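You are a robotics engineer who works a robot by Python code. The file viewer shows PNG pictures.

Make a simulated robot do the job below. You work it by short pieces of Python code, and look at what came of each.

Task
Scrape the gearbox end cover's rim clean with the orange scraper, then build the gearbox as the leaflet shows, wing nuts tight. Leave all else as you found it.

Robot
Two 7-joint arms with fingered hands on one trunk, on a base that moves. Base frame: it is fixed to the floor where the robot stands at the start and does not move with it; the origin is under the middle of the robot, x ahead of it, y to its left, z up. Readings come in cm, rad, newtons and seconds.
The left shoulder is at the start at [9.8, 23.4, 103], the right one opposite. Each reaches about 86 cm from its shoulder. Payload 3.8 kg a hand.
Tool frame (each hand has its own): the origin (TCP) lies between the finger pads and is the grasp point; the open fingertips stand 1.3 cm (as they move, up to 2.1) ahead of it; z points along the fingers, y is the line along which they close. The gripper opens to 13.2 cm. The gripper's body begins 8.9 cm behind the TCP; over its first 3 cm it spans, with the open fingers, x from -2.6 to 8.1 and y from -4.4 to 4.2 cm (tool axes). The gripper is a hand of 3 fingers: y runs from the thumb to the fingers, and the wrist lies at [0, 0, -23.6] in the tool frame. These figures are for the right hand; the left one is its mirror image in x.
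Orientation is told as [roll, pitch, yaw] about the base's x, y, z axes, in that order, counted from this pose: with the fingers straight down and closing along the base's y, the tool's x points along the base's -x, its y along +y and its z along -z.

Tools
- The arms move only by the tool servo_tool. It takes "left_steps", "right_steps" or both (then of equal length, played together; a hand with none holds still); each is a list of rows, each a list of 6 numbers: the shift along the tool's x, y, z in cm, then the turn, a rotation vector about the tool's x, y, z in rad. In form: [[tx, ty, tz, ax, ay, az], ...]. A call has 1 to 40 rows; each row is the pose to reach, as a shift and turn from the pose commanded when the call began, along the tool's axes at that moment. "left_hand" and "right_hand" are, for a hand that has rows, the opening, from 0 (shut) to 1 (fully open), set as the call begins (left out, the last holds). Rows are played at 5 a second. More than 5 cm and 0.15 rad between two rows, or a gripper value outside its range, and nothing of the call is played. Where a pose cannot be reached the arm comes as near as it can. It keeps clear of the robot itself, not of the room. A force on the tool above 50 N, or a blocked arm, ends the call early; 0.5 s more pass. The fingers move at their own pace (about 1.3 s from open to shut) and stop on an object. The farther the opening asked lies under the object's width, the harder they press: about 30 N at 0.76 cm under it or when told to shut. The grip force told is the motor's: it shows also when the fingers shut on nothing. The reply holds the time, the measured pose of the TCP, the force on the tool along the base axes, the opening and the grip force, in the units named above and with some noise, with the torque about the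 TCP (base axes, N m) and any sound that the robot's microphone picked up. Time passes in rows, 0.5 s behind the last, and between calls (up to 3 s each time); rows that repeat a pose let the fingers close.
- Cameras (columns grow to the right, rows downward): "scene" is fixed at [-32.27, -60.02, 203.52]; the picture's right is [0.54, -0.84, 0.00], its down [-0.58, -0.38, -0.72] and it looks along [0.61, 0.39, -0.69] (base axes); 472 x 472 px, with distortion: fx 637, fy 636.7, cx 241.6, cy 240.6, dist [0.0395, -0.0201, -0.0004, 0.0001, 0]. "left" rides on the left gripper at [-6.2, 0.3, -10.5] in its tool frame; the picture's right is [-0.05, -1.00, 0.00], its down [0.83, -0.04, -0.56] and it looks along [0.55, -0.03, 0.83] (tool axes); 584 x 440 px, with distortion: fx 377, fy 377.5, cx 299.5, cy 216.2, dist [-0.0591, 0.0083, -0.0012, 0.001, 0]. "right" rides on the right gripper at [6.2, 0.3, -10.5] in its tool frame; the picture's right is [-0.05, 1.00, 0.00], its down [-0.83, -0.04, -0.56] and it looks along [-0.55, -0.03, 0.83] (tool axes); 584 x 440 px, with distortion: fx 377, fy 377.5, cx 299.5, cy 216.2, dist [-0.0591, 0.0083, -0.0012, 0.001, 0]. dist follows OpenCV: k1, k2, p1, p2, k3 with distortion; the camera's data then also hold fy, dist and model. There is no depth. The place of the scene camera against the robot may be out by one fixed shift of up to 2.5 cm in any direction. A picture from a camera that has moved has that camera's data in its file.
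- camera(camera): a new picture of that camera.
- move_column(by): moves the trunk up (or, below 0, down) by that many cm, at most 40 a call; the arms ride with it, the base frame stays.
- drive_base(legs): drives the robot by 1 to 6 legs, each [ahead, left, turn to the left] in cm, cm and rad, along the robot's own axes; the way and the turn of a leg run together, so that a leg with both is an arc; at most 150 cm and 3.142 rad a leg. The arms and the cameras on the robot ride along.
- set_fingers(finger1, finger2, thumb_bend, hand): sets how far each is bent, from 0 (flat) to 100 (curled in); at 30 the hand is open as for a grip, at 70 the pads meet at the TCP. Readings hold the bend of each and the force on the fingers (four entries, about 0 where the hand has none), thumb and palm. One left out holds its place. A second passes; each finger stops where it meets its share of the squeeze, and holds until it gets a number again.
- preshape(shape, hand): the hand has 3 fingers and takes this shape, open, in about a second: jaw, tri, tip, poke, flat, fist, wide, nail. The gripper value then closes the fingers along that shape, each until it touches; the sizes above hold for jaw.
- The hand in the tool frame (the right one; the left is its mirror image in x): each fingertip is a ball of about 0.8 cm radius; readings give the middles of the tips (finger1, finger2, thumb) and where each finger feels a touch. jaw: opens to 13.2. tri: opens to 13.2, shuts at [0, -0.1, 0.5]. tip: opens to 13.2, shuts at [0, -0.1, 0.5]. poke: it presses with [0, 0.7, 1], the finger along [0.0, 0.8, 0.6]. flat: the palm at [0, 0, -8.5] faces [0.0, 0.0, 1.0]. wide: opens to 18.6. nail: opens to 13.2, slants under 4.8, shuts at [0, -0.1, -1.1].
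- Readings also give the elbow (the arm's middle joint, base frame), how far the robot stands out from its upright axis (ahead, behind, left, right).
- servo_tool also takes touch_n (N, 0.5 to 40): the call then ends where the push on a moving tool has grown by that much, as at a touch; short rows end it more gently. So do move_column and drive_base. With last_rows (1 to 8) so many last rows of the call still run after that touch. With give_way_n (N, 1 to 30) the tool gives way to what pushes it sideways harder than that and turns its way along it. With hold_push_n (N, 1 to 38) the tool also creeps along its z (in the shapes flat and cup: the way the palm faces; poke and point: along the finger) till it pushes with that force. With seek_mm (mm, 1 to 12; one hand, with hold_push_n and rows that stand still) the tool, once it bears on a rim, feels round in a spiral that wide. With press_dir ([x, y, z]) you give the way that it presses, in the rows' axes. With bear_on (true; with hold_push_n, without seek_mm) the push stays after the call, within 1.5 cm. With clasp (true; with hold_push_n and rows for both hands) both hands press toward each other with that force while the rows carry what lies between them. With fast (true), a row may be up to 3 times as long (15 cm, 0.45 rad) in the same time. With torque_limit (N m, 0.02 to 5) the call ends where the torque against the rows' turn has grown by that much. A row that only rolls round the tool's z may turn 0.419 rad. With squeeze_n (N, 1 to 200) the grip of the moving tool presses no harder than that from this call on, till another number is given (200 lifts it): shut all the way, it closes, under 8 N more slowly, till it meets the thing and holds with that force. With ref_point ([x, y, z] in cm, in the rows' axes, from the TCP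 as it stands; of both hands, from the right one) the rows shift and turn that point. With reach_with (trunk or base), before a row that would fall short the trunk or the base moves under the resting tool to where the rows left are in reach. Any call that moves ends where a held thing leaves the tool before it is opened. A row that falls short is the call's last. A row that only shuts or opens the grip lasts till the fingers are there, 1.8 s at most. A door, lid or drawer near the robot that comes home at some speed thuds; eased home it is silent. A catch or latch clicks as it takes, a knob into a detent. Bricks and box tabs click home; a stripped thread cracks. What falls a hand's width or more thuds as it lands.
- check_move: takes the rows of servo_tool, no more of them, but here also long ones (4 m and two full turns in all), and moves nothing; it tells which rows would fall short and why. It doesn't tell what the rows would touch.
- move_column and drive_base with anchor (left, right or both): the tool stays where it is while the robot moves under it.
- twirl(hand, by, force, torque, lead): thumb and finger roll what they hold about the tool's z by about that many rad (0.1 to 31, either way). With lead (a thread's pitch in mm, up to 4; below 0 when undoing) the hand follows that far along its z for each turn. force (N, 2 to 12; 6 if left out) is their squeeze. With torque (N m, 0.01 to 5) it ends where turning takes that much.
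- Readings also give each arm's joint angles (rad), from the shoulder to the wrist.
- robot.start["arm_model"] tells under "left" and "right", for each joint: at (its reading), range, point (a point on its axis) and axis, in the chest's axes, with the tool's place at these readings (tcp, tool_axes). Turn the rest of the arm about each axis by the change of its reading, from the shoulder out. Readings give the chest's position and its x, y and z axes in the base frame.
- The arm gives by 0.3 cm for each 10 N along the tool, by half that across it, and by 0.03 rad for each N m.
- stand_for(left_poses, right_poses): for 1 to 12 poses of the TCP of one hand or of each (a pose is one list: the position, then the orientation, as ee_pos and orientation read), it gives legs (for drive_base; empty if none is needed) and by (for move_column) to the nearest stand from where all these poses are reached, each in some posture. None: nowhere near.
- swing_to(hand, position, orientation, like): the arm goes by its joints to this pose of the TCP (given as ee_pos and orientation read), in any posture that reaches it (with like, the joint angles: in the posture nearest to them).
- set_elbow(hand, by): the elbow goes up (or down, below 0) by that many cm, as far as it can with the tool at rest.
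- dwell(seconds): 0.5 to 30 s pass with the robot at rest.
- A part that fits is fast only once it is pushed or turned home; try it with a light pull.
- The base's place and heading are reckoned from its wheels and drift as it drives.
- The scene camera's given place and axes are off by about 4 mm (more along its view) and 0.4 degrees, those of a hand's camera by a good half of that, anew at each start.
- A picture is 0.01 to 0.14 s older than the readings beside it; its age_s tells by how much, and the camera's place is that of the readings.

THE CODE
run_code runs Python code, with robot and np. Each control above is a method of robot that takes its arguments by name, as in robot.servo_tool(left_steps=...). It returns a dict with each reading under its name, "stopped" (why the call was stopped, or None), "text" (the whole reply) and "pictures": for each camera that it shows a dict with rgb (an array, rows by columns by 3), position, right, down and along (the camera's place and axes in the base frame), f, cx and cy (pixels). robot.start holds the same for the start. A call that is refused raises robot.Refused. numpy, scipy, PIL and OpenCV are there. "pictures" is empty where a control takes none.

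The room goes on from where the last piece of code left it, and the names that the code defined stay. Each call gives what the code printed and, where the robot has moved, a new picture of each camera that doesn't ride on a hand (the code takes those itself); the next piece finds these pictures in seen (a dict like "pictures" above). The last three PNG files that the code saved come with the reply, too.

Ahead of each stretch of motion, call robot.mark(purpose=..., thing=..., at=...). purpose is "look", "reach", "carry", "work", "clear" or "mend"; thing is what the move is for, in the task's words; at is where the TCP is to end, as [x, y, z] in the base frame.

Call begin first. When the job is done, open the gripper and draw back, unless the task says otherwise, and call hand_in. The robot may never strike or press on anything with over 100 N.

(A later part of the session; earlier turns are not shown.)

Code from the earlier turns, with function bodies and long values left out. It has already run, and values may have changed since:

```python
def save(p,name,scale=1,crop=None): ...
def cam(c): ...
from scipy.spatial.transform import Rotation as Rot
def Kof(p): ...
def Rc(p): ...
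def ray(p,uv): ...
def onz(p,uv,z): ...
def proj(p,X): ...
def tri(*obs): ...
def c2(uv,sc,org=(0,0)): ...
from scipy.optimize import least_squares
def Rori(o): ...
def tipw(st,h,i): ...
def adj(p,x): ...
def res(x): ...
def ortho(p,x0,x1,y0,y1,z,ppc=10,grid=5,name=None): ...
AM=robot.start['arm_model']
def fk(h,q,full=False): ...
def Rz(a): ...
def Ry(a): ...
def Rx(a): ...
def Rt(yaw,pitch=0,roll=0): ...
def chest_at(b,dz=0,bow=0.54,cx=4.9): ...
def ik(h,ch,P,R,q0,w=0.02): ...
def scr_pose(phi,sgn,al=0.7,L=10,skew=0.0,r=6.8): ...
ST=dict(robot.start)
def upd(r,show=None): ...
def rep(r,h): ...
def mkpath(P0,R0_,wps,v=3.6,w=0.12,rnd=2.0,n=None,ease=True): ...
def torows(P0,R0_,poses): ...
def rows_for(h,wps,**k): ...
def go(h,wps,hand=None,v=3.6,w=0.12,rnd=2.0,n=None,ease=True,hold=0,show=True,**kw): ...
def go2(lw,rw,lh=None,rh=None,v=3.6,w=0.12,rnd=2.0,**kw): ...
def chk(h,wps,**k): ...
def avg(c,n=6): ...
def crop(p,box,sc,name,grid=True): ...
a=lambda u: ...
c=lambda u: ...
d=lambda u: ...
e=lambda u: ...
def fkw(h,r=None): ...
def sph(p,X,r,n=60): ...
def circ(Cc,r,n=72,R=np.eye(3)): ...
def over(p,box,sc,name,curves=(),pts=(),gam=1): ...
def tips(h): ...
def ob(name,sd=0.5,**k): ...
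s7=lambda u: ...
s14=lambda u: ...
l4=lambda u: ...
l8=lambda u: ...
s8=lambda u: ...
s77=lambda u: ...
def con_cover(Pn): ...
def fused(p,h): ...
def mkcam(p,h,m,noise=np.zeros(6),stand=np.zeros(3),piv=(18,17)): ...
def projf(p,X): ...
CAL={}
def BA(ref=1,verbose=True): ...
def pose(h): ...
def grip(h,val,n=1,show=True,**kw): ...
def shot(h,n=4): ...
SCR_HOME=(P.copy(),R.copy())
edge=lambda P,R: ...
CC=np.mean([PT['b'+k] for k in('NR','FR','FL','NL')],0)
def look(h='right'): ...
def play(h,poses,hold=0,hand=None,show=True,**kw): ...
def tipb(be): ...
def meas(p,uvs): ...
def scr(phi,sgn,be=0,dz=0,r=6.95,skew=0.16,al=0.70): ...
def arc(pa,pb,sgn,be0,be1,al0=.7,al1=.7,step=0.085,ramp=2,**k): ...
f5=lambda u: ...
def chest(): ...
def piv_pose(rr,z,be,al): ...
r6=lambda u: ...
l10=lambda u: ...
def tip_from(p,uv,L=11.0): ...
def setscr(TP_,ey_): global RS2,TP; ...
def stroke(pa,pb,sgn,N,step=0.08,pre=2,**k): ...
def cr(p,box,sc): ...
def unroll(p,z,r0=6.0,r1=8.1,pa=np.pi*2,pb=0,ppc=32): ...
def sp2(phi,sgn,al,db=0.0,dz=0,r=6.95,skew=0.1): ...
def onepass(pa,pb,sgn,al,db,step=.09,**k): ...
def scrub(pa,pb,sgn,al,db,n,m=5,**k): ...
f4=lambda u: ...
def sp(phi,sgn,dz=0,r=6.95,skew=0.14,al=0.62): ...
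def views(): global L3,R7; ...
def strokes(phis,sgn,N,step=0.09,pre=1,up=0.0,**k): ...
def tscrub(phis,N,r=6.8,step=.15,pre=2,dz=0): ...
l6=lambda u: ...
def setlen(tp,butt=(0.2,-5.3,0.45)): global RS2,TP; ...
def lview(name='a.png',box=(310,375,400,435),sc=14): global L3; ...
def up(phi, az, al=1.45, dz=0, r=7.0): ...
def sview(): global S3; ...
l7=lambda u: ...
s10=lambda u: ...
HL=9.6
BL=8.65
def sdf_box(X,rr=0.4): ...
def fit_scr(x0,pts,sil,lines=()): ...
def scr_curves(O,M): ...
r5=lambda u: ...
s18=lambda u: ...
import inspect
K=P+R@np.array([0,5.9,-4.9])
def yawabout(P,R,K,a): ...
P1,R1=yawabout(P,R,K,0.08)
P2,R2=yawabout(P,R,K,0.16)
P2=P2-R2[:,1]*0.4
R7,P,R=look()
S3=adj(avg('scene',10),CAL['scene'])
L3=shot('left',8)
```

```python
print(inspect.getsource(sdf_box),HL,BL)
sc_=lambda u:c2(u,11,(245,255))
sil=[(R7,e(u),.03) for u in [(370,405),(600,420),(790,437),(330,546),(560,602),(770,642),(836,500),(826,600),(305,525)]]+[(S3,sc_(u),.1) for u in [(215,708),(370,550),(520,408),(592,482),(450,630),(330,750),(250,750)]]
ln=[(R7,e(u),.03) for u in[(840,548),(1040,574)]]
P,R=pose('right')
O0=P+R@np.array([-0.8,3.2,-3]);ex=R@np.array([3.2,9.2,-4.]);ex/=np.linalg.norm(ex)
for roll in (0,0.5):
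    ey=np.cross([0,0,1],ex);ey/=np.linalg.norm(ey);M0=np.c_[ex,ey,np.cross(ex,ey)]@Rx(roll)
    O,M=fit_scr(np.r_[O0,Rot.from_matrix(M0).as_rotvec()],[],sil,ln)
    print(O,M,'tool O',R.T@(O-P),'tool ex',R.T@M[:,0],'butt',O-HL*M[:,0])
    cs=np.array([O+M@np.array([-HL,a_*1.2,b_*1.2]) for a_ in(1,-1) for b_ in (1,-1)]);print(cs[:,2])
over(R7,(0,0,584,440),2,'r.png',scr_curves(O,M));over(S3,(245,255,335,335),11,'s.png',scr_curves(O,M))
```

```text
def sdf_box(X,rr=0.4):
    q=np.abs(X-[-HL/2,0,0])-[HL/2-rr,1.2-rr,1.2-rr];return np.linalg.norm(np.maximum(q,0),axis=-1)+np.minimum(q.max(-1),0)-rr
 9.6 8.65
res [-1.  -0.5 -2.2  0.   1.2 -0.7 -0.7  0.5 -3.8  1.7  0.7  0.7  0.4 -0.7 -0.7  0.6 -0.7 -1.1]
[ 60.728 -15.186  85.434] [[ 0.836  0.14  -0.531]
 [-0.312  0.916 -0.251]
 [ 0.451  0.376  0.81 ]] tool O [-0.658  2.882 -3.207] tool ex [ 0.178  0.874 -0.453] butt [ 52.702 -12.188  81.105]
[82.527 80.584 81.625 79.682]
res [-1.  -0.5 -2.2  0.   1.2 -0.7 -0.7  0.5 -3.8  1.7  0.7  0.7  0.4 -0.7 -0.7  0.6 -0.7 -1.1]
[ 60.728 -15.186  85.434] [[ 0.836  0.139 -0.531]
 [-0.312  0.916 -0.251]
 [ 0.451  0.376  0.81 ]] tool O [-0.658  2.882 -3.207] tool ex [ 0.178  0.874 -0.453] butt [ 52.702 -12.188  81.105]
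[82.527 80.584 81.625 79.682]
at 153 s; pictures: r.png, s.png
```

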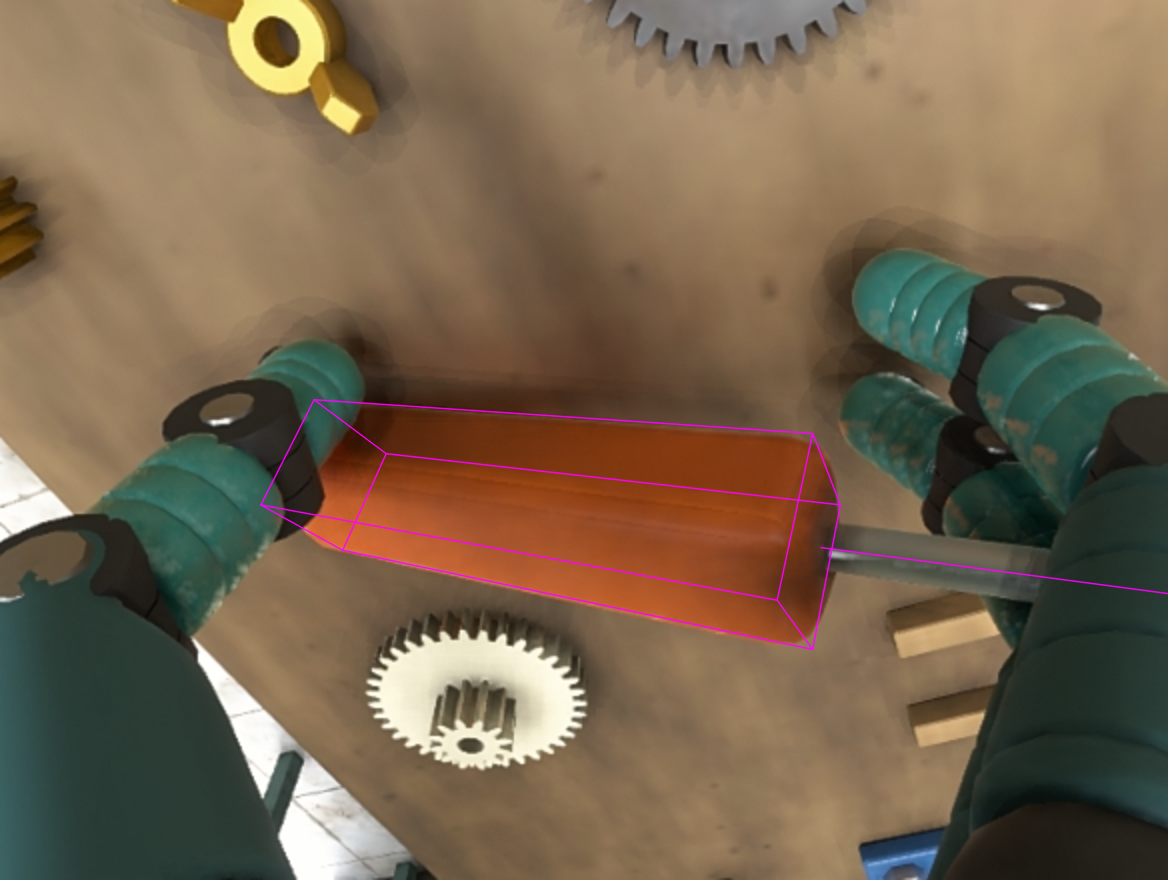

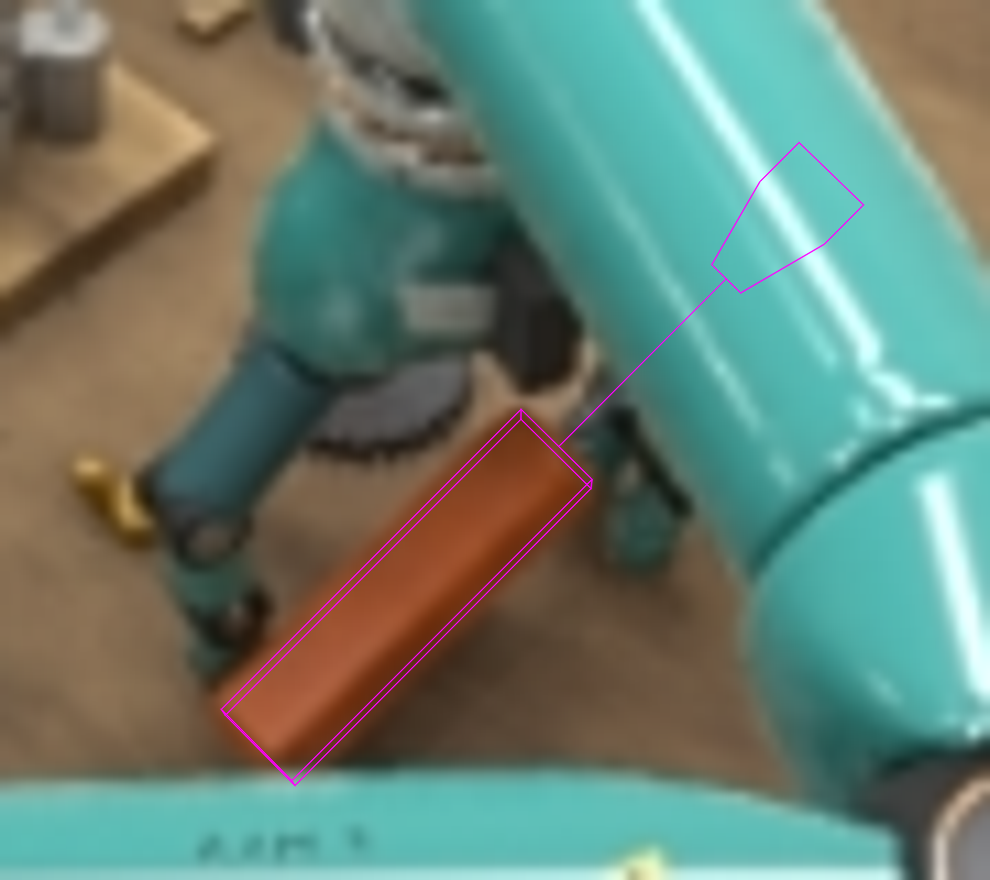

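```python
print(ST['right_bend'])
r=upd(robot.set_fingers(finger2=27,hand='right'),'right')
for k in ['right_finger forces','right_touch','right_fingertips','right_bend']: print(k,ST[k])
print(r['text'][-300:])
R7,P,R=look();save(R7,'r.png',2)
```

```text
[45.0, 45.0, 45.0]
t 153.8 stopped: None
  right P [58.69, -13.15, 82.19] o [-0.003, 0.004, -2.127] F [0.8, -0.2, -0.3] T [0.0, 0.0, -0.03] open 7.28 grip 1.6 ff [1.2, 1.2, 0.0, 0.0, 0.2, 0.0] 
    tips [[1.13, 4.53, 0.6], [-1.23, 7.42, 0.4], [-0.05, -4.38, 0.38]] q [1.747, 1.302, -1.035, 2.065, 1.632, -1.63, 1.504] el [38.92, -35.38, 103.95]
right_finger forces [1.2, 1.2, 0.0, 0.0, 0.2, 0.0]
right_touch [[0.28, 5.91, -4.79], [-0.35, 5.99, -4.91], None]
right_fingertips [[1.13, 4.53, 0.6], [-1.23, 7.42, 0.4], [-0.05, -4.38, 0.38]]
right_bend [48.0, 30.0, 46.0]
63, 1.504]
right_elbow: [38.92, -35.38, 103.95]
trunk travel left (down, up): [-32.9, 15.2]
robot x, y, heading: [18.19, 17.44, -0.23]
stands out: [54.1, 28.2, 59.2, 53.2]
chest position: [23.03, 16.23, 103.03]
chest axes: [[0.8382, -0.1958, -0.509], [0.2275, 0.9738, 0.0], [0.4957, -0.1158, 0.8607]]
at 154 s; pictures: scene, r.png
```

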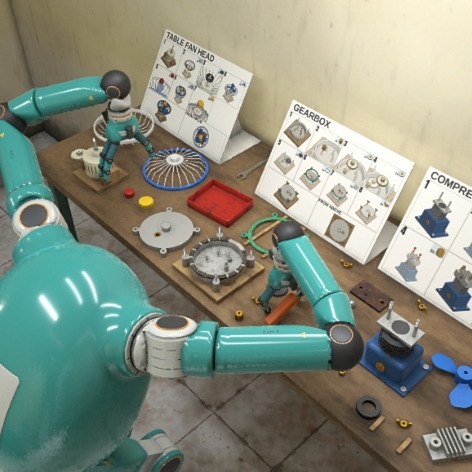

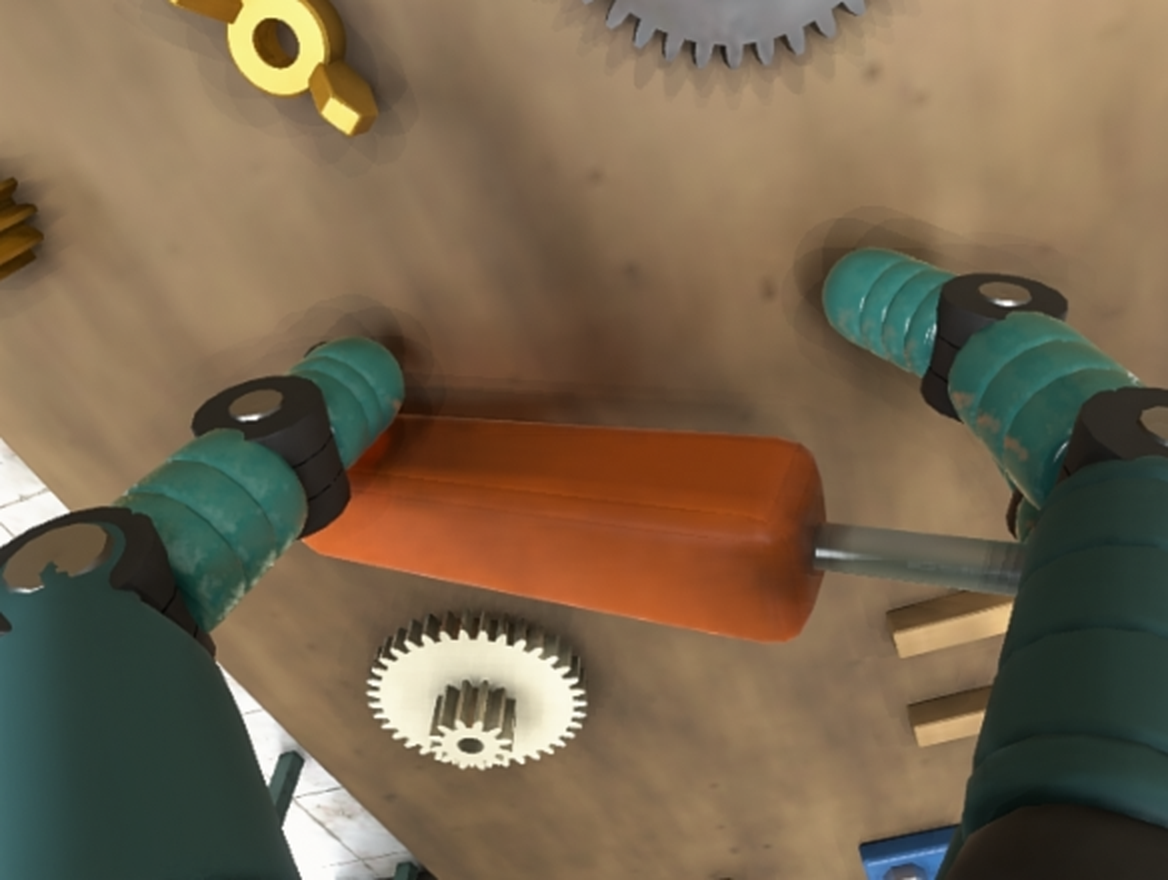

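```python
r=upd(robot.set_fingers(finger2=3,hand='right'),'right')
for k in ['right_finger forces','right_touch','right_fingertips','right_bend']: print(k,ST[k])
print([ (k,v) for k,v in r.items() if 'sound' in k or 'heard' in k])
R7,P,R=look();save(R7,'r.png',2)
```

```text
t 155.0 stopped: None
  right P [58.68, -13.15, 82.2] o [-0.001, 0.004, -2.127] F [0.1, 0.6, 0.3] T [0.0, 0.02, -0.02] open 7.29 grip 0.0 ff [0.0, 0.0, 0.1, 0.1, 0.1, 0.0] 
    tips [[1.13, 4.53, 0.6], [-1.28, 10.21, -1.09], [-0.05, -4.38, 0.38]] q [1.747, 1.302, -1.035, 2.065, 1.632, -1.63, 1.504] el [38.92, -35.38, 103.95]
right_finger forces [0.0, 0.0, 0.1, 0.1, 0.1, 0.0]
right_touch [[0.28, 5.91, -4.79], [-0.35, 5.99, -4.91], None]
right_fingertips [[1.13, 4.53, 0.6], [-1.28, 10.21, -1.09], [-0.05, -4.38, 0.38]]
right_bend [48.0, 1.0, 42.0]
[]
at 155 s; pictures: scene, r.png
```

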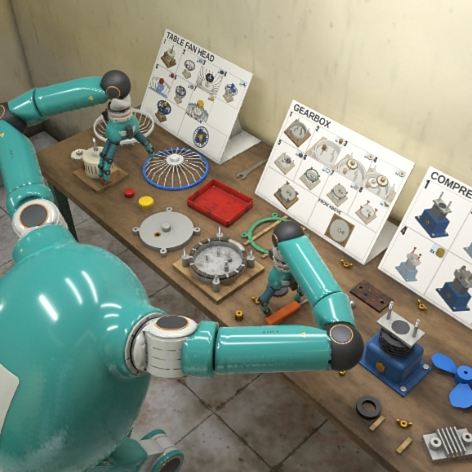

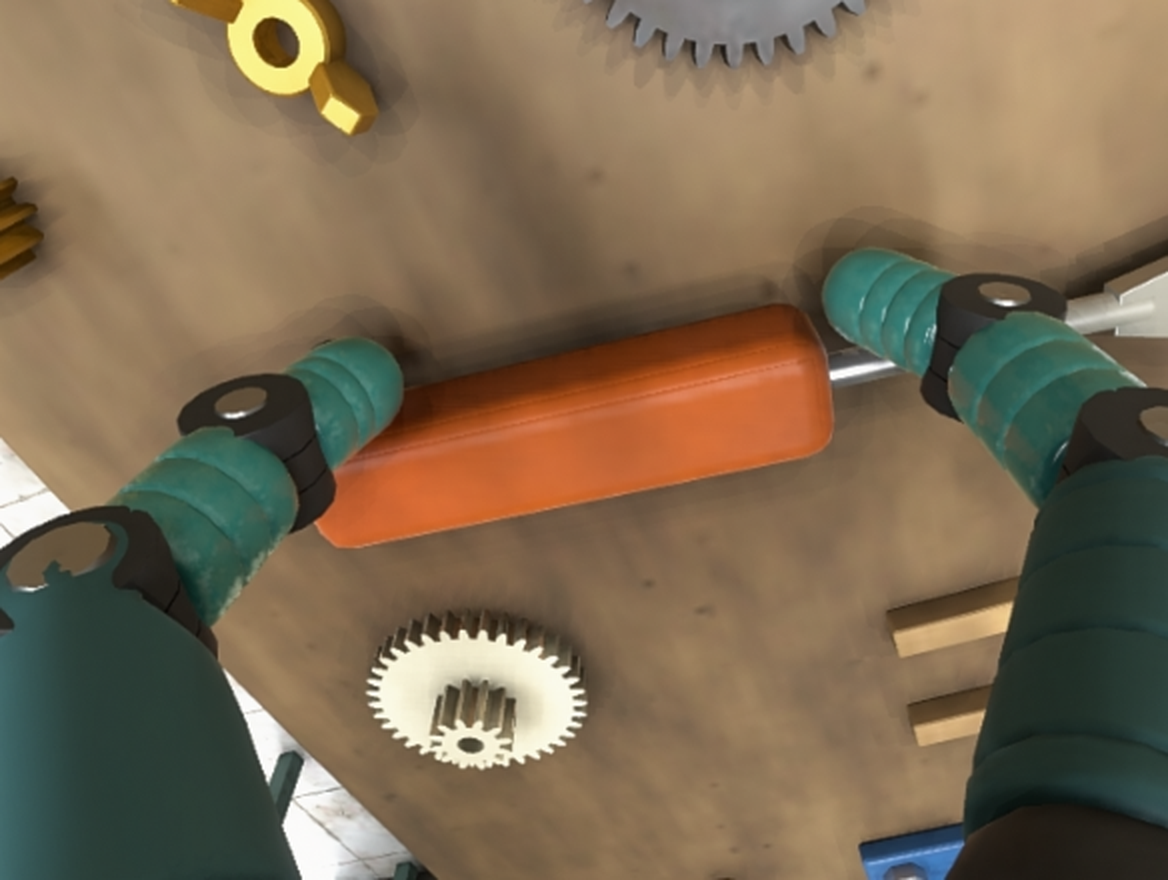

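```python
S3=adj(avg('scene',10),CAL['scene'])
sil=[(R7,e(u),.03) for u in [(420,383),(600,344),(770,306),(360,547),(600,498),(800,458),(830,380),(322,535)]]
ln=[(R7,e(u),.03) for u in[(840,369),(1110,312)]]
def fit_flat(x0,sil,lines,pts=()):
    def f(x):
        O=np.array([x[0],x[1],x[3]]);M=Rz(x[2]);r=[(x[3]-81.2)/.05]
        for p,uv,X,sd in pts: r+=list((projf(p,O+M@np.array(X))-uv)/sd)
        for p,uv,sd in sil:
            o,d_=ray(p,uv);o=M.T@(o-O);d_=M.T@d_;s0=-o@d_;s=s0+np.linspace(-14,14,1401);r.append(sdf_box(o+np.outer(s,d_)).min()/sd)
        for p,uv,sd in lines:
            o,d_=ray(p,uv);n=np.cross(d_,M[:,0]);r.append((o-O)@n/np.linalg.norm(n)/sd)
        return np.array(r)
    s=least_squares(f,x0,diff_step=1e-4,loss='soft_l1',f_scale=2);print('res',s.fun.round(1));return np.array([s.x[0],s.x[1],s.x[3]]),s.x[2]
O,yw=fit_flat([61.5,-15.5,-0.35,81.2],sil,ln);print(O,yw,O-HL*Rz(yw)[:,0])
M=Rz(yw)
over(R7,(0,0,584,440),2,'r.png',scr_curves(O,M));over(S3,(245,255,335,335),11,'s.png',scr_curves(O,M))
```

```text
res [-1.1 -2.6 -3.8 -3.8 -2.5 -4.  -4.3  0.8  1.  -0.3 -0.3]
[ 61.638 -15.591  81.144] -0.3610058380718021 [ 52.657 -12.2    81.144]
at 155 s; pictures: r.png, s.png
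```

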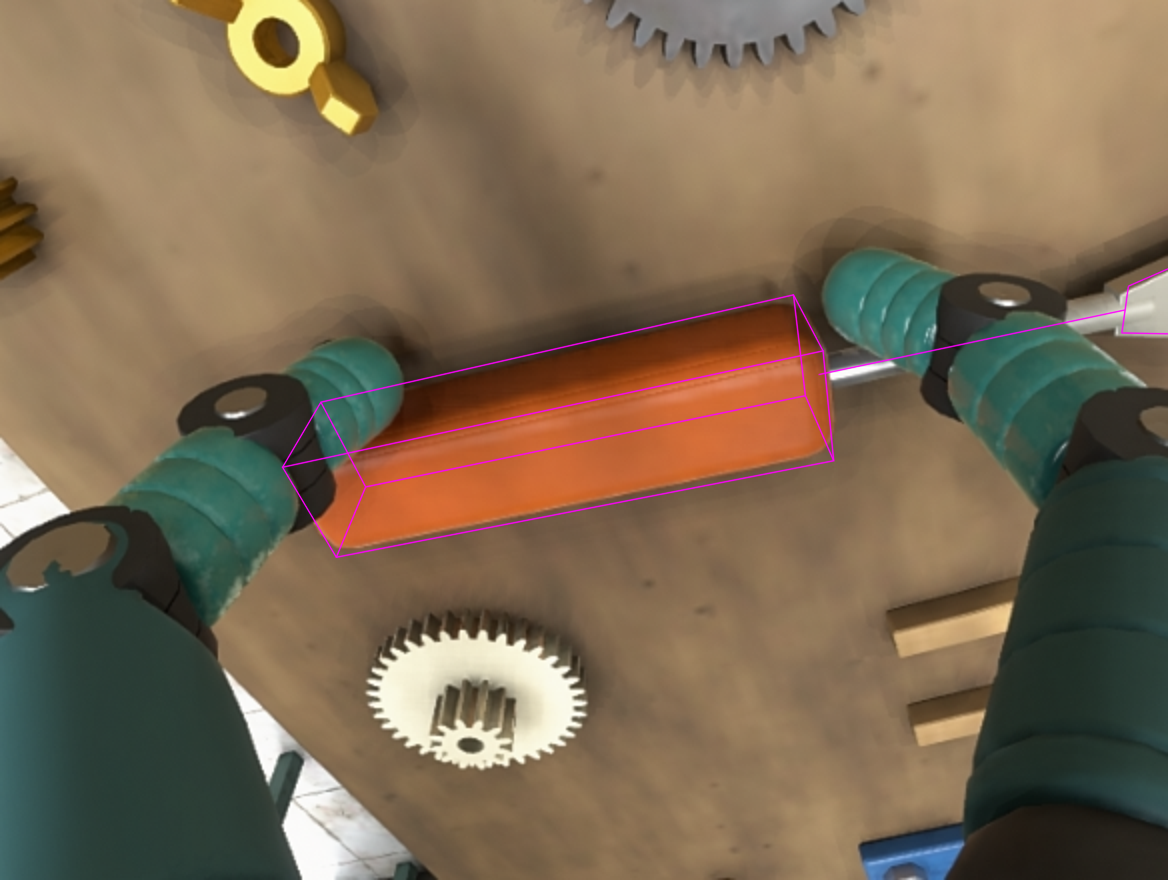

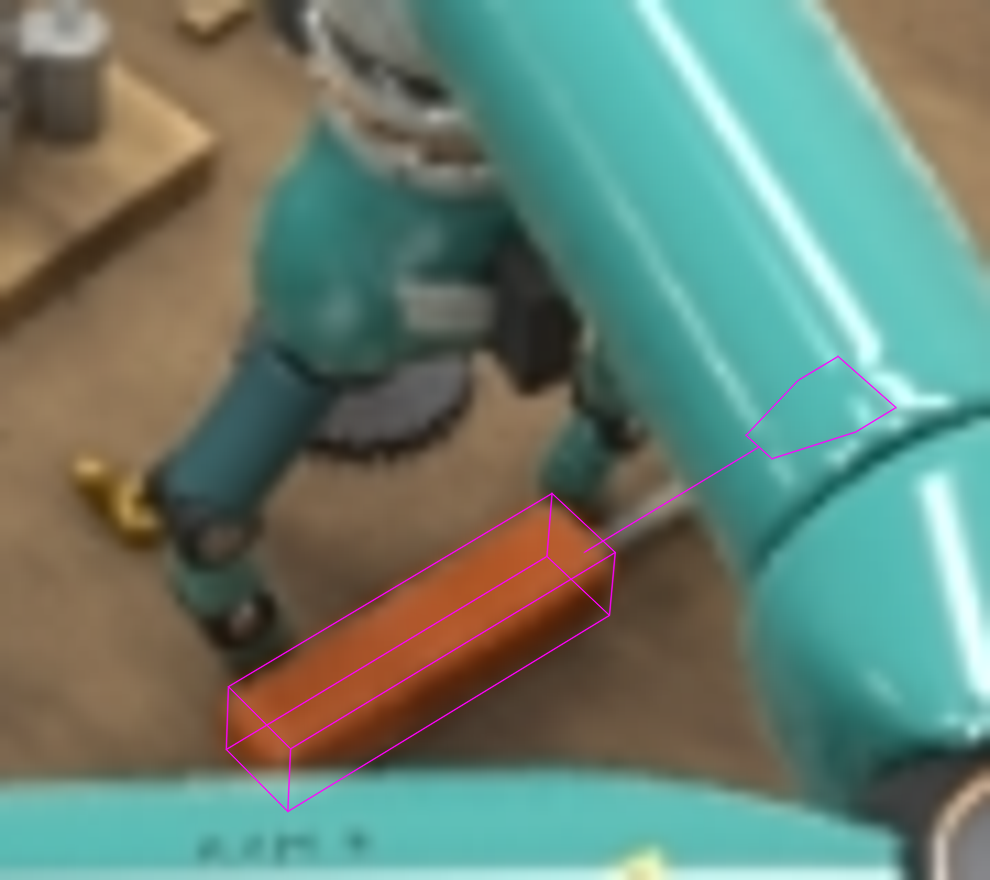

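```python
P,R=pose('right')
G=O-1.7*Rz(yw)[:,0];G[2]=81.7
Rg=Rt(yw)
robot.mark(purpose='reach',thing='orange scraper',at=G.tolist())
r=go('right',[(P+[0,0,2.2],R),(P+[0.3,-0.4,3.6],Rt(-2.0)),(G+[0,0,4.0],Rt(yw-0.25)),(G+[0,0,3.0],Rg)],hand=0.52,v=2.0,w=0.14,rnd=0.8)
R7,P,R=look();over(R7,(0,0,584,440),2,'r.png',scr_curves(O,Rz(yw)))
```

```text
t 158.6 stopped: None
  right P [60.01, -14.94, 84.7] o [-0.002, -0.004, -0.362] F [0.2, -0.2, -0.2] T [-0.04, 0.04, 0.01] open 6.82 grip 0.1 ff [0.1, 0.1, 0.0, 0.1, 0.0, 0.0] 
    tips [[1.21, 4.2, 0.54], [-1.1, 4.23, 0.5], [-0.05, -4.38, 0.38]] q [1.775, 1.314, -0.988, 1.99, 1.662, -1.693, -0.335] el [38.9, -35.42, 103.91]
  | right joints allow a turn about the tool's z of: [3.316, -2.618]
at 159 s; pictures: scene, r.png
```

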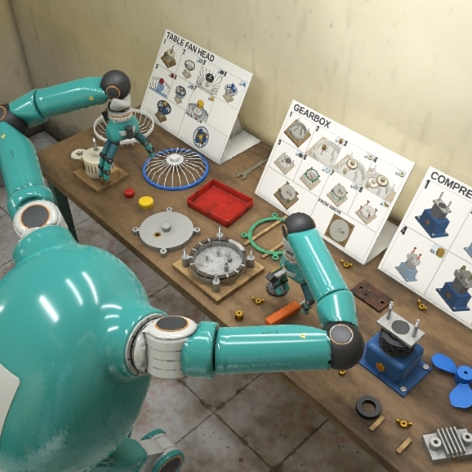

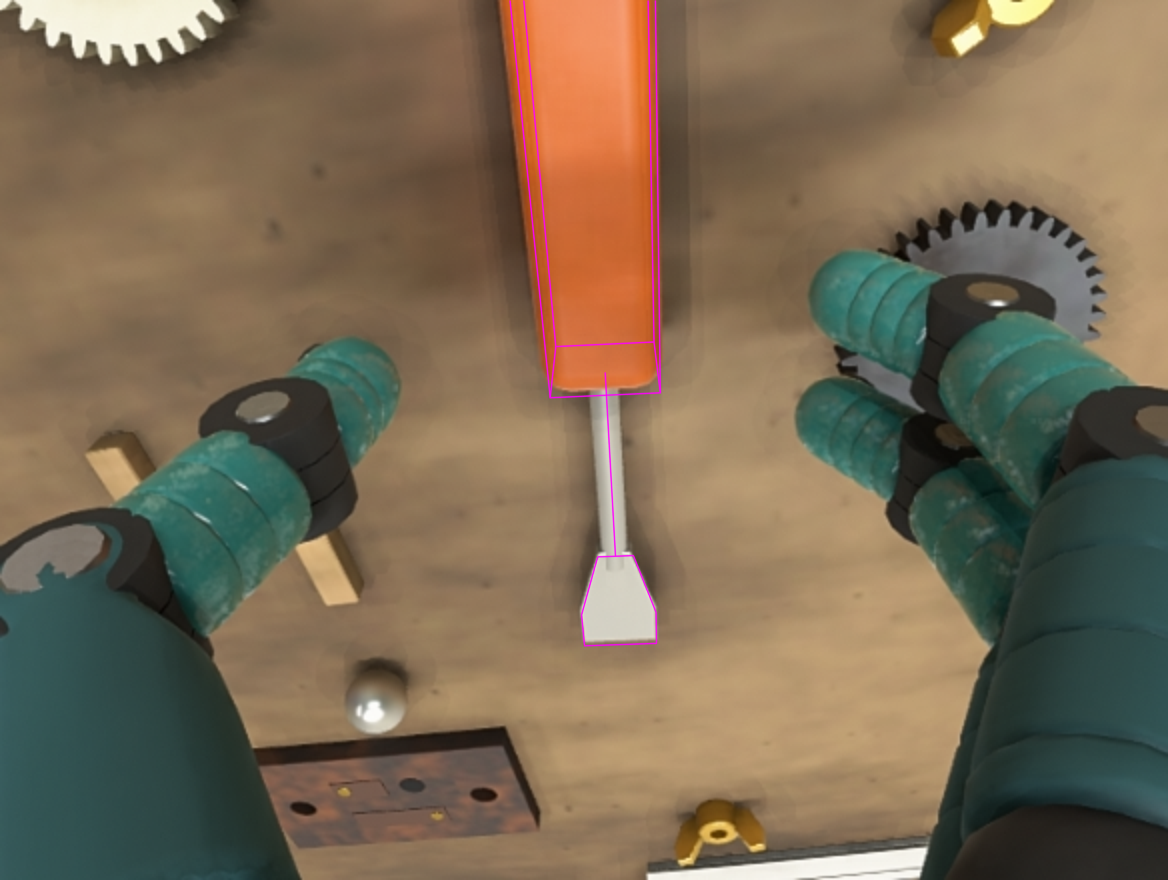

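```python
G=O-1.8*Rz(yw)[:,0];G[2]=81.65
r=go('right',[(G,Rg)],hand=0.3,v=1.6)
r=grip('right',0.0,n=1,squeeze_n=12)
print(ST['right_touch'])
R7,P,R=look();over(R7,(0,0,584,440),2,'r.png',scr_curves(O,Rz(yw)))
print(P,R.T@(O-P))
```

```text
t 159.9 stopped: None
  right P [60.16, -14.85, 81.83] o [0.003, 0.003, -0.364] F [-1.0, -0.2, -0.6] T [0.0, -0.03, -0.01] open 3.89 grip 0.0 ff [0.0, 0.1, 0.0, 0.0, 0.0, 0.0] 
    tips [[1.2, 2.68, 0.56], [-1.21, 2.66, 0.53], [-0.01, -2.79, 0.43]] q [1.717, 1.306, -1.005, 1.997, 1.614, -1.642, -0.337] el [38.73, -35.51, 103.09]
  | right joints allow a turn about the tool's z of: [3.316, -2.618]
t 161.2 stopped: None
  right P [60.17, -14.88, 81.84] o [0.003, 0.003, -0.364] F [1.0, 0.0, 0.9] T [-0.01, 0.03, -0.02] open 1.97 grip 11.6 ff [4.7, 3.6, 0.0, 0.0, 8.4, 0.0] 
    tips [[1.26, 1.86, 0.52], [-1.24, 1.91, 0.47], [0.0, -1.86, 0.41]] q [1.717, 1.307, -1.005, 1.997, 1.614, -1.641, -0.337] el [38.73, -35.51, 103.09]
  | right joints allow a turn about the tool's z of: [3.316, -2.618]
[[1.11, 1.3, 0.5], [-1.15, 1.24, 0.57], [-0.02, -1.15, 0.4]]
[ 60.111 -14.943  81.736] [-1.659 -0.062  0.591]
at 161 s; pictures: scene, r.png
```

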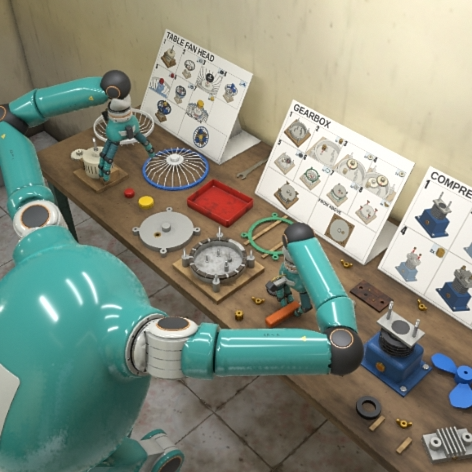

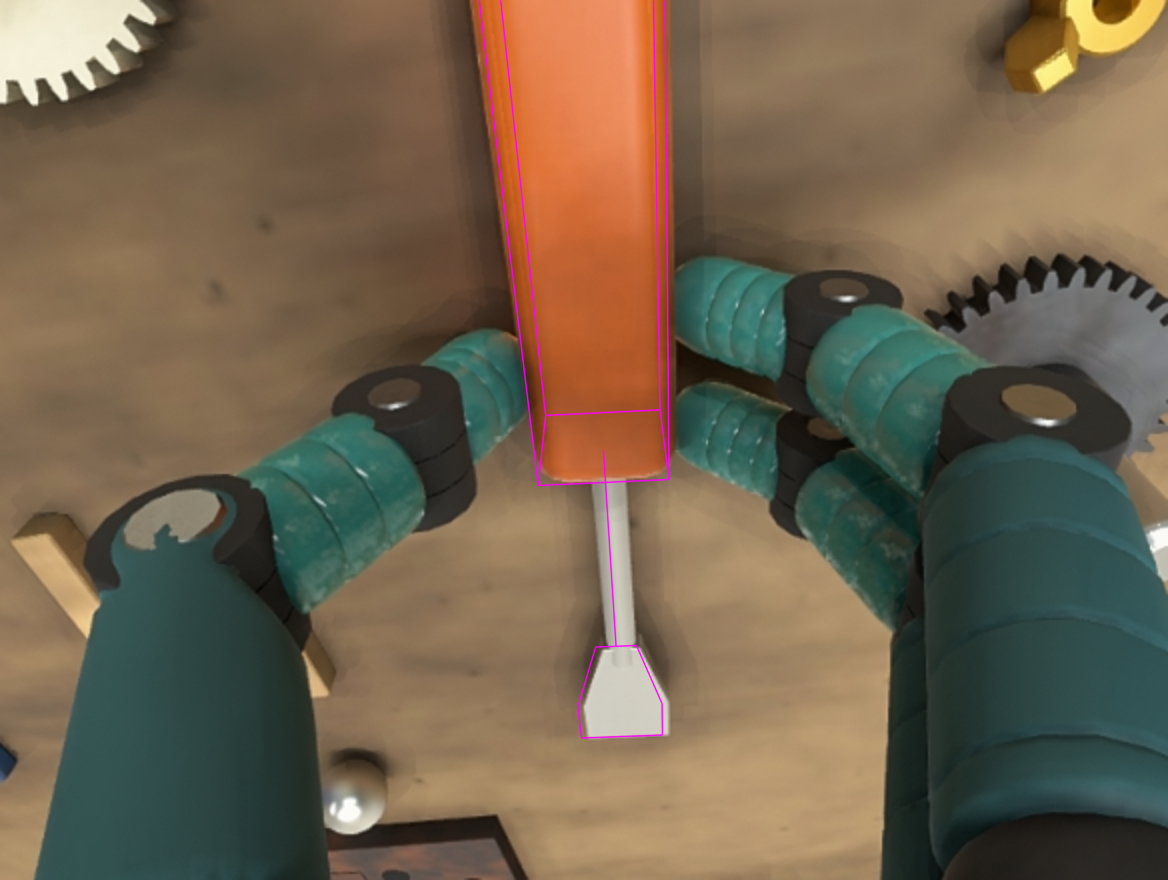

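```python
PV=np.array([0,0.03,0.45]);TIP0=np.array([-10.3,0.05,0.55])
def tipB(be): return PV+Ry(be)@(TIP0-PV)
print(tipB(0.5),tipB(np.pi/2))
def swv(psi,al,p,z=83.7,r=6.42):
    R=Rt(psi,p);T=CC+[r*np.cos(psi),r*np.sin(psi),0];T[2]=z
    return T-R@tipB(al-p),R
q0=np.array(ST['right_joint angles']);cp,cR=chest()
print(AM['right']['range'])
for up_ in(0,8,14):
    ch=(cp+[0,0,up_],cR);print('up',up_)
    for psi in(-0.25,0.25,-1.0):
        q=q0;out=[]
        for al,p in((.55,.55),(1.0,.25),(1.45,-.12)):
            P_,R_=swv(psi,al,p);q,er,el=ik('right',ch,P_,R_,q);out.append((q[4:].round(2).tolist(),round(er,2)))
        print(psi,out)
    q=q0
    for ph in(-0.6,-1.5,-2.4,-3.3):
        T=CC+[7*np.cos(ph),7*np.sin(ph),9.8];q,er,el=ik('right',ch,T,Rt(ph+np.pi/2),q);print(' ph',ph,q.round(2),round(er,2),el.round(0))
    for ph in(0.2,1.1,2.0,2.9):
        T=CC+[7*np.cos(ph),7*np.sin(ph),9.8];q,er,el=ik('right',ch,T,Rt(ph-np.pi/2),q);print(' ph',ph,q.round(2),round(er,2),el.round(0))
```

```text
[-8.991  0.05   5.476] [ 0.1   0.05 10.75]
[[-1.15192, 2.96706], [-0.40143, 2.56563], [-2.56563, 2.56563], [0.03491, 2.51327], [-2.86234, 2.86234], [-2.00713, 2.00713], [-3.00197, 3.00197]]
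up 0
-0.25 [([2.34, -1.7, -0.33], np.float64(0.0)), ([2.16, -1.64, -0.27], np.float64(0.0)), ([1.88, -1.53, -0.16], np.float64(0.0))]
0.25 [([2.48, -1.73, -0.93], np.float64(0.0)), ([2.31, -1.58, -0.85], np.float64(0.0)), ([2.05, -1.32, -0.71], np.float64(0.0))]
-1.0 [([2.04, -1.54, 0.54], np.float64(0.0)), ([1.93, -1.68, 0.61], np.float64(0.0)), ([1.84, -1.69, 0.62], np.float64(0.0))]
 ph -0.6 [ 2.34  0.77 -1.32  1.52  1.87 -1.7  -1.48] 0.0 [ 51. -19. 114.]
 ph -1.5 [ 2.41  0.95 -1.4   1.79  1.97 -1.61 -0.51] 0.0 [ 47. -24. 116.]
 ph -2.4 [ 2.57  0.98 -1.53  1.98  2.08 -1.47  0.53] 0.0 [ 45. -24. 120.]
 ph -3.3 [ 2.65  0.83 -1.56  1.96  2.12 -1.4   1.54] 0.0 [ 47. -19. 122.]
 ph 0.2 [ 2.54  0.63 -1.58  1.38  2.05 -1.53  0.81] 0.0 [ 51. -14. 118.]
 ph 1.1 [ 2.5   0.56 -1.45  1.45  1.99 -1.57  0.1 ] 0.0 [ 52. -12. 117.]
 ph 2.0 [ 2.45  0.61 -1.31  1.7   1.96 -1.61 -0.58] 0.0 [ 52. -14. 116.]
 ph 2.9 [ 2.34  0.75 -1.17  1.94  1.94 -1.69 -1.37] 0.0 [ 51. -19. 114.]
up 8
-0.25 [([2.12, -1.68, -0.3], np.float64(0.0)), ([1.94, -1.63, -0.2], np.float64(0.0)), ([1.65, -1.54, -0.07], np.float64(0.0))]
0.25 [([2.24, -1.7, -0.84], np.float64(0.0)), ([2.08, -1.55, -0.74], np.float64(0.0)), ([1.8, -1.32, -0.58], np.float64(0.0))]
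-1.0 [([1.91, -1.47, 0.48], np.float64(0.0)), ([1.79, -1.59, 0.61], np.float64(0.0)), ([1.64, -1.69, 0.69], np.float64(0.0))]
 ph -0.6 [ 2.11  0.74 -1.21  1.6   1.67 -1.69 -1.43] 0.0 [ 52. -20. 114.]
 ph -1.5 [ 2.1   0.9  -1.22  1.87  1.72 -1.65 -0.42] 0.0 [ 49. -25. 115.]
 ph -2.4 [ 2.17  0.92 -1.27  2.07  1.78 -1.58  0.67] 0.0 [ 49. -25. 117.]
 ph -3.3 [ 2.39  0.78 -1.48  2.04  1.87 -1.39  1.67] 0.0 [ 51. -19. 123.]
 ph 0.2 [ 2.33  0.62 -1.49  1.47  1.84 -1.49  0.9 ] 0.0 [ 53. -15. 120.]
 ph 1.1 [ 2.31  0.53 -1.4   1.54  1.8  -1.53  0.17] 0.0 [ 54. -13. 119.]
 ph 2.0 [ 2.27  0.57 -1.32  1.79  1.77 -1.56 -0.52] 0.0 [ 54. -14. 118.]
 ph 2.9 [ 2.19  0.72 -1.24  2.03  1.76 -1.6  -1.33] 0.0 [ 52. -19. 117.]
up 14
-0.25 [([1.95, -1.69, -0.32], np.float64(0.0)), ([1.78, -1.62, -0.19], np.float64(0.0)), ([1.49, -1.55, -0.05], np.float64(0.0))]
0.25 [([2.07, -1.7, -0.82], np.float64(0.0)), ([1.91, -1.55, -0.7], np.float64(0.0)), ([1.62, -1.34, -0.53], np.float64(0.0))]
-1.0 [([1.82, -1.4, 0.42], np.float64(0.0)), ([1.69, -1.52, 0.58], np.float64(0.0)), ([1.49, -1.67, 0.71], np.float64(0.0))]
 ph -0.6 [ 1.96  0.7  -1.17  1.63  1.52 -1.67 -1.42] 0.0 [ 52. -21. 116.]
 ph -1.5 [ 1.9   0.85 -1.14  1.89  1.55 -1.68 -0.41] 0.0 [ 50. -25. 115.]
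 ph -2.4 [ 1.89  0.84 -1.13  2.09  1.56 -1.69  0.69] 0.0 [ 50. -25. 115.]
 ph -3.3 [ 1.95  0.67 -1.17  2.06  1.55 -1.69  1.74] 0.0 [ 52. -20. 115.]
 ph 0.2 [ 2.01  0.55 -1.2   1.49  1.52 -1.66  0.94] 0.0 [ 54. -16. 116.]
 ph 1.1 [ 2.04  0.46 -1.22  1.56  1.53 -1.65  0.2 ] 0.0 [ 54. -13. 116.]
 ph 2.0 [ 2.03  0.51 -1.22  1.81  1.55 -1.65 -0.49] 0.0 [ 54. -14. 116.]
 ph 2.9 [ 1.98  0.66 -1.21  2.05  1.57 -1.65 -1.31] 0.0 [ 53. -19. 116.]
at 161 s; pictures: none, as the robot has not moved
```

```python
P,R=pose('right');psi=0.15
Pi,Ri=swv(psi,.55,.55,r=5.8)
wp=[(P+[0,0,5],R),(P+[0,5,11],Rt(-0.25,0.2)),(Pi+[0,-4,5.5],Rt(psi-.1,.5)),(Pi+[0,0,3.5],Ri),(Pi+[0,0,1.5],Ri)]
chk('right',wp)
robot.mark(purpose='carry',thing='orange scraper',at=Pi.tolist())
r=go('right',wp,v=3.0,w=0.1)
TP=tipB(0);RS2=np.eye(3)
views()
```

```text
every row is in reach
right fingertips at the last pose, as now bent (base frame): [[57.5, 10.0, 91.2], [59.5, 10.3, 89.9], [59.1, 6.4, 90.6]]
t 164.5 stopped: None
  right P [58.86, 8.43, 90.98] o [0.004, 0.552, 0.154] F [0.4, -0.4, -1.5] T [0.01, 0.0, 0.0] open 1.96 grip 12.1 ff [5.9, 5.1, 0.0, 0.0, 11.1, 0.0] 
    tips [[1.2, 1.77, 0.61], [-1.24, 1.91, 0.47], [0.01, -1.76, 0.4]] q [2.321, 0.571, -1.478, 1.335, 2.276, -1.871, -0.644] el [53.2, -13.97, 111.51]
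  | right joints allow a turn about the tool's z of: [4.014, -2.443]
tip [67.266  9.794 85.207]
at 164 s; pictures: scene, r.png, l.png
```

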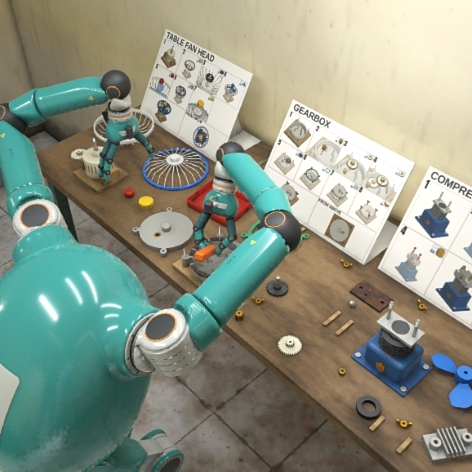

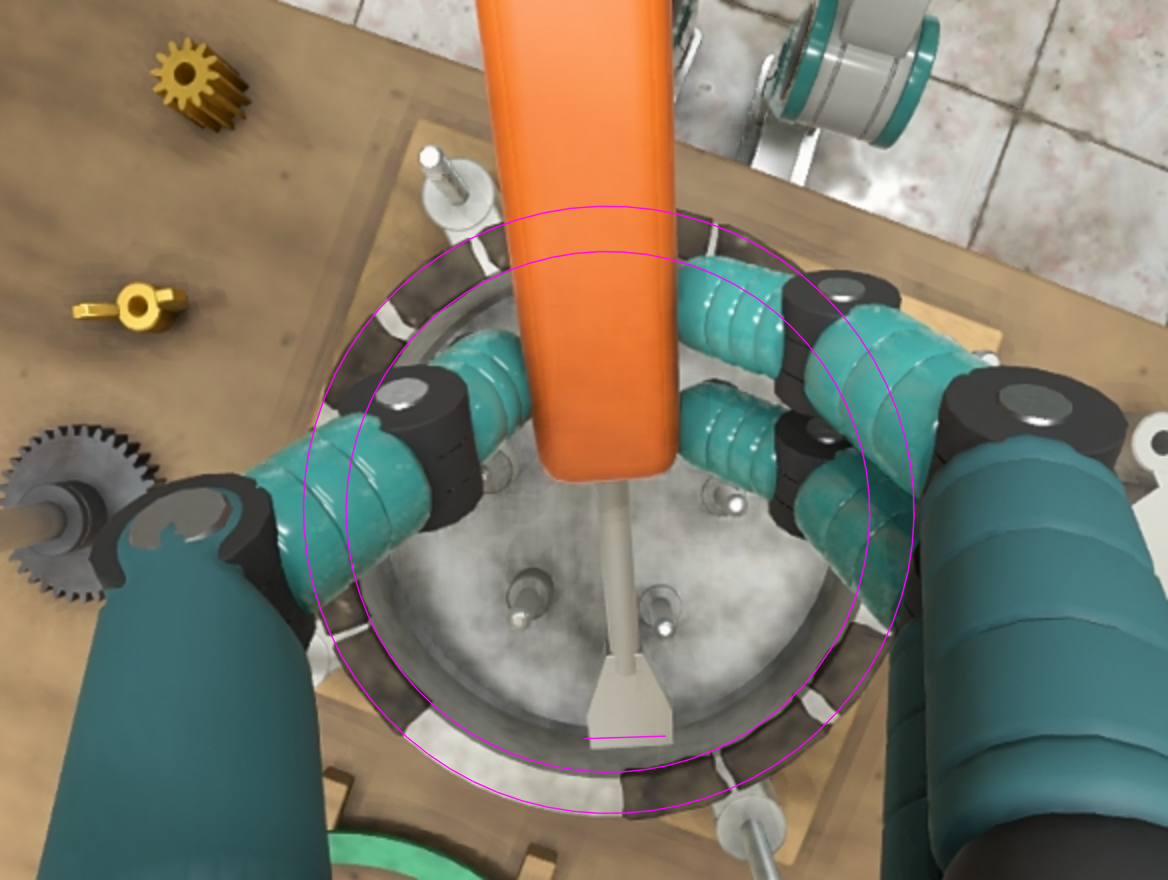

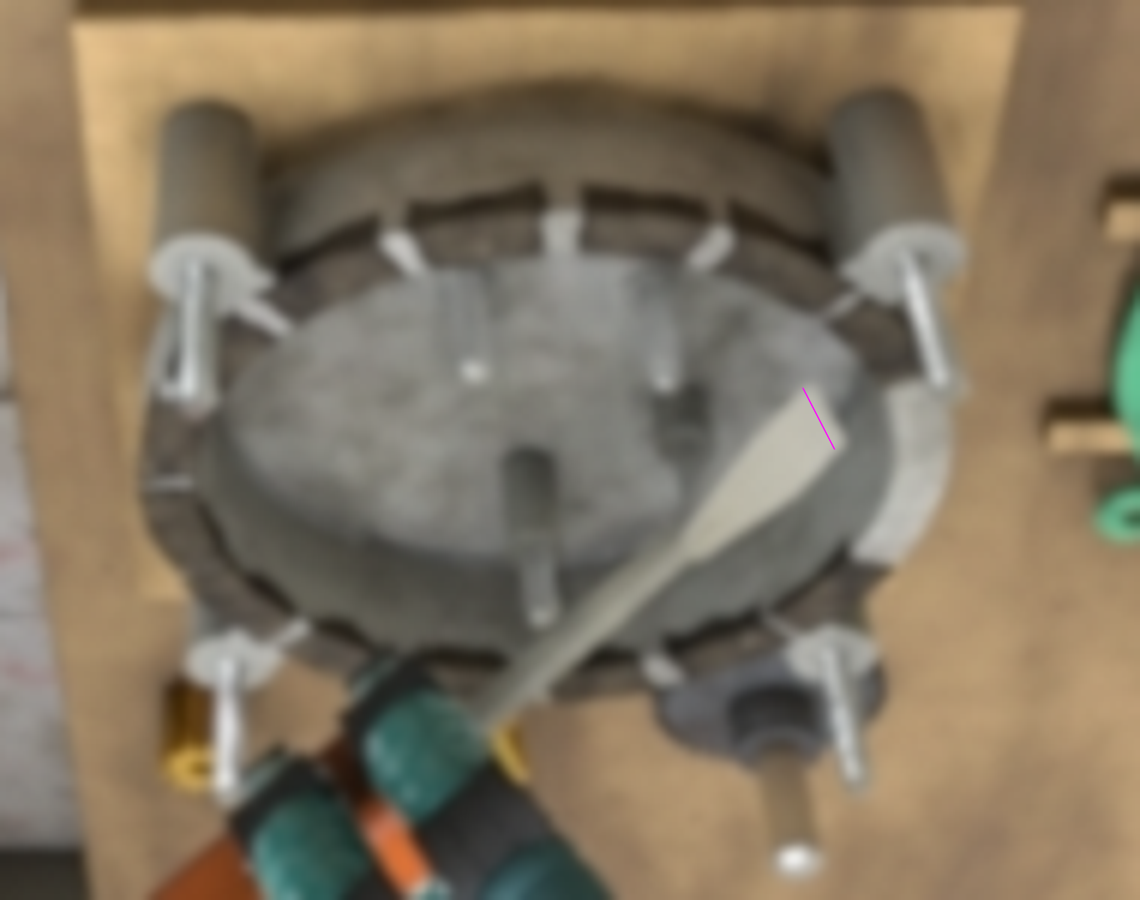

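```python
RA1=R7
TIP0=np.array([-10.35,0.12,0.5])
P,R=pose('right')
pp=[swv(psi,.55,.55,r=5.8,z=84.6),swv(psi,.55,.55,r=5.9,z=83.9),swv(psi,.55,.55,r=6.3,z=83.7)]
for u in np.linspace(0,1,13)[1:]: pp.append(swv(psi,.55+.88*u,.55-.70*u,r=6.45,z=83.7))
robot.mark(purpose='work',thing='orange scraper',at=pp[-1][0].tolist())
r=play('right',pp,touch_n=10)
print(ST['right_touch'])
TP=tipB(1.58);views()
```

```text
t 169.2 stopped: None
  right P [67.0, 9.23, 94.54] o [-0.004, -0.15, 0.154] F [-0.3, 0.0, -0.5] T [0.03, 0.04, 0.0] open 1.69 grip 12.1 ff [8.9, 0.1, 0.0, 0.0, 8.5, 0.1] 
    tips [[1.16, 1.96, 0.61], [-1.17, 0.92, 0.15], [0.0, -1.56, 0.34]] q [2.463, 0.752, -1.447, 1.66, 1.847, -1.489, -0.517] el [50.21, -17.89, 116.7]
  | right joints allow a turn about the tool's z of: [3.84, -2.443]
[[0.99, 1.42, 0.45], None, [0.28, -1.08, 0.48]]
tip [68.345  9.546 83.769]
at 169 s; pictures: scene, r.png, l.png
```

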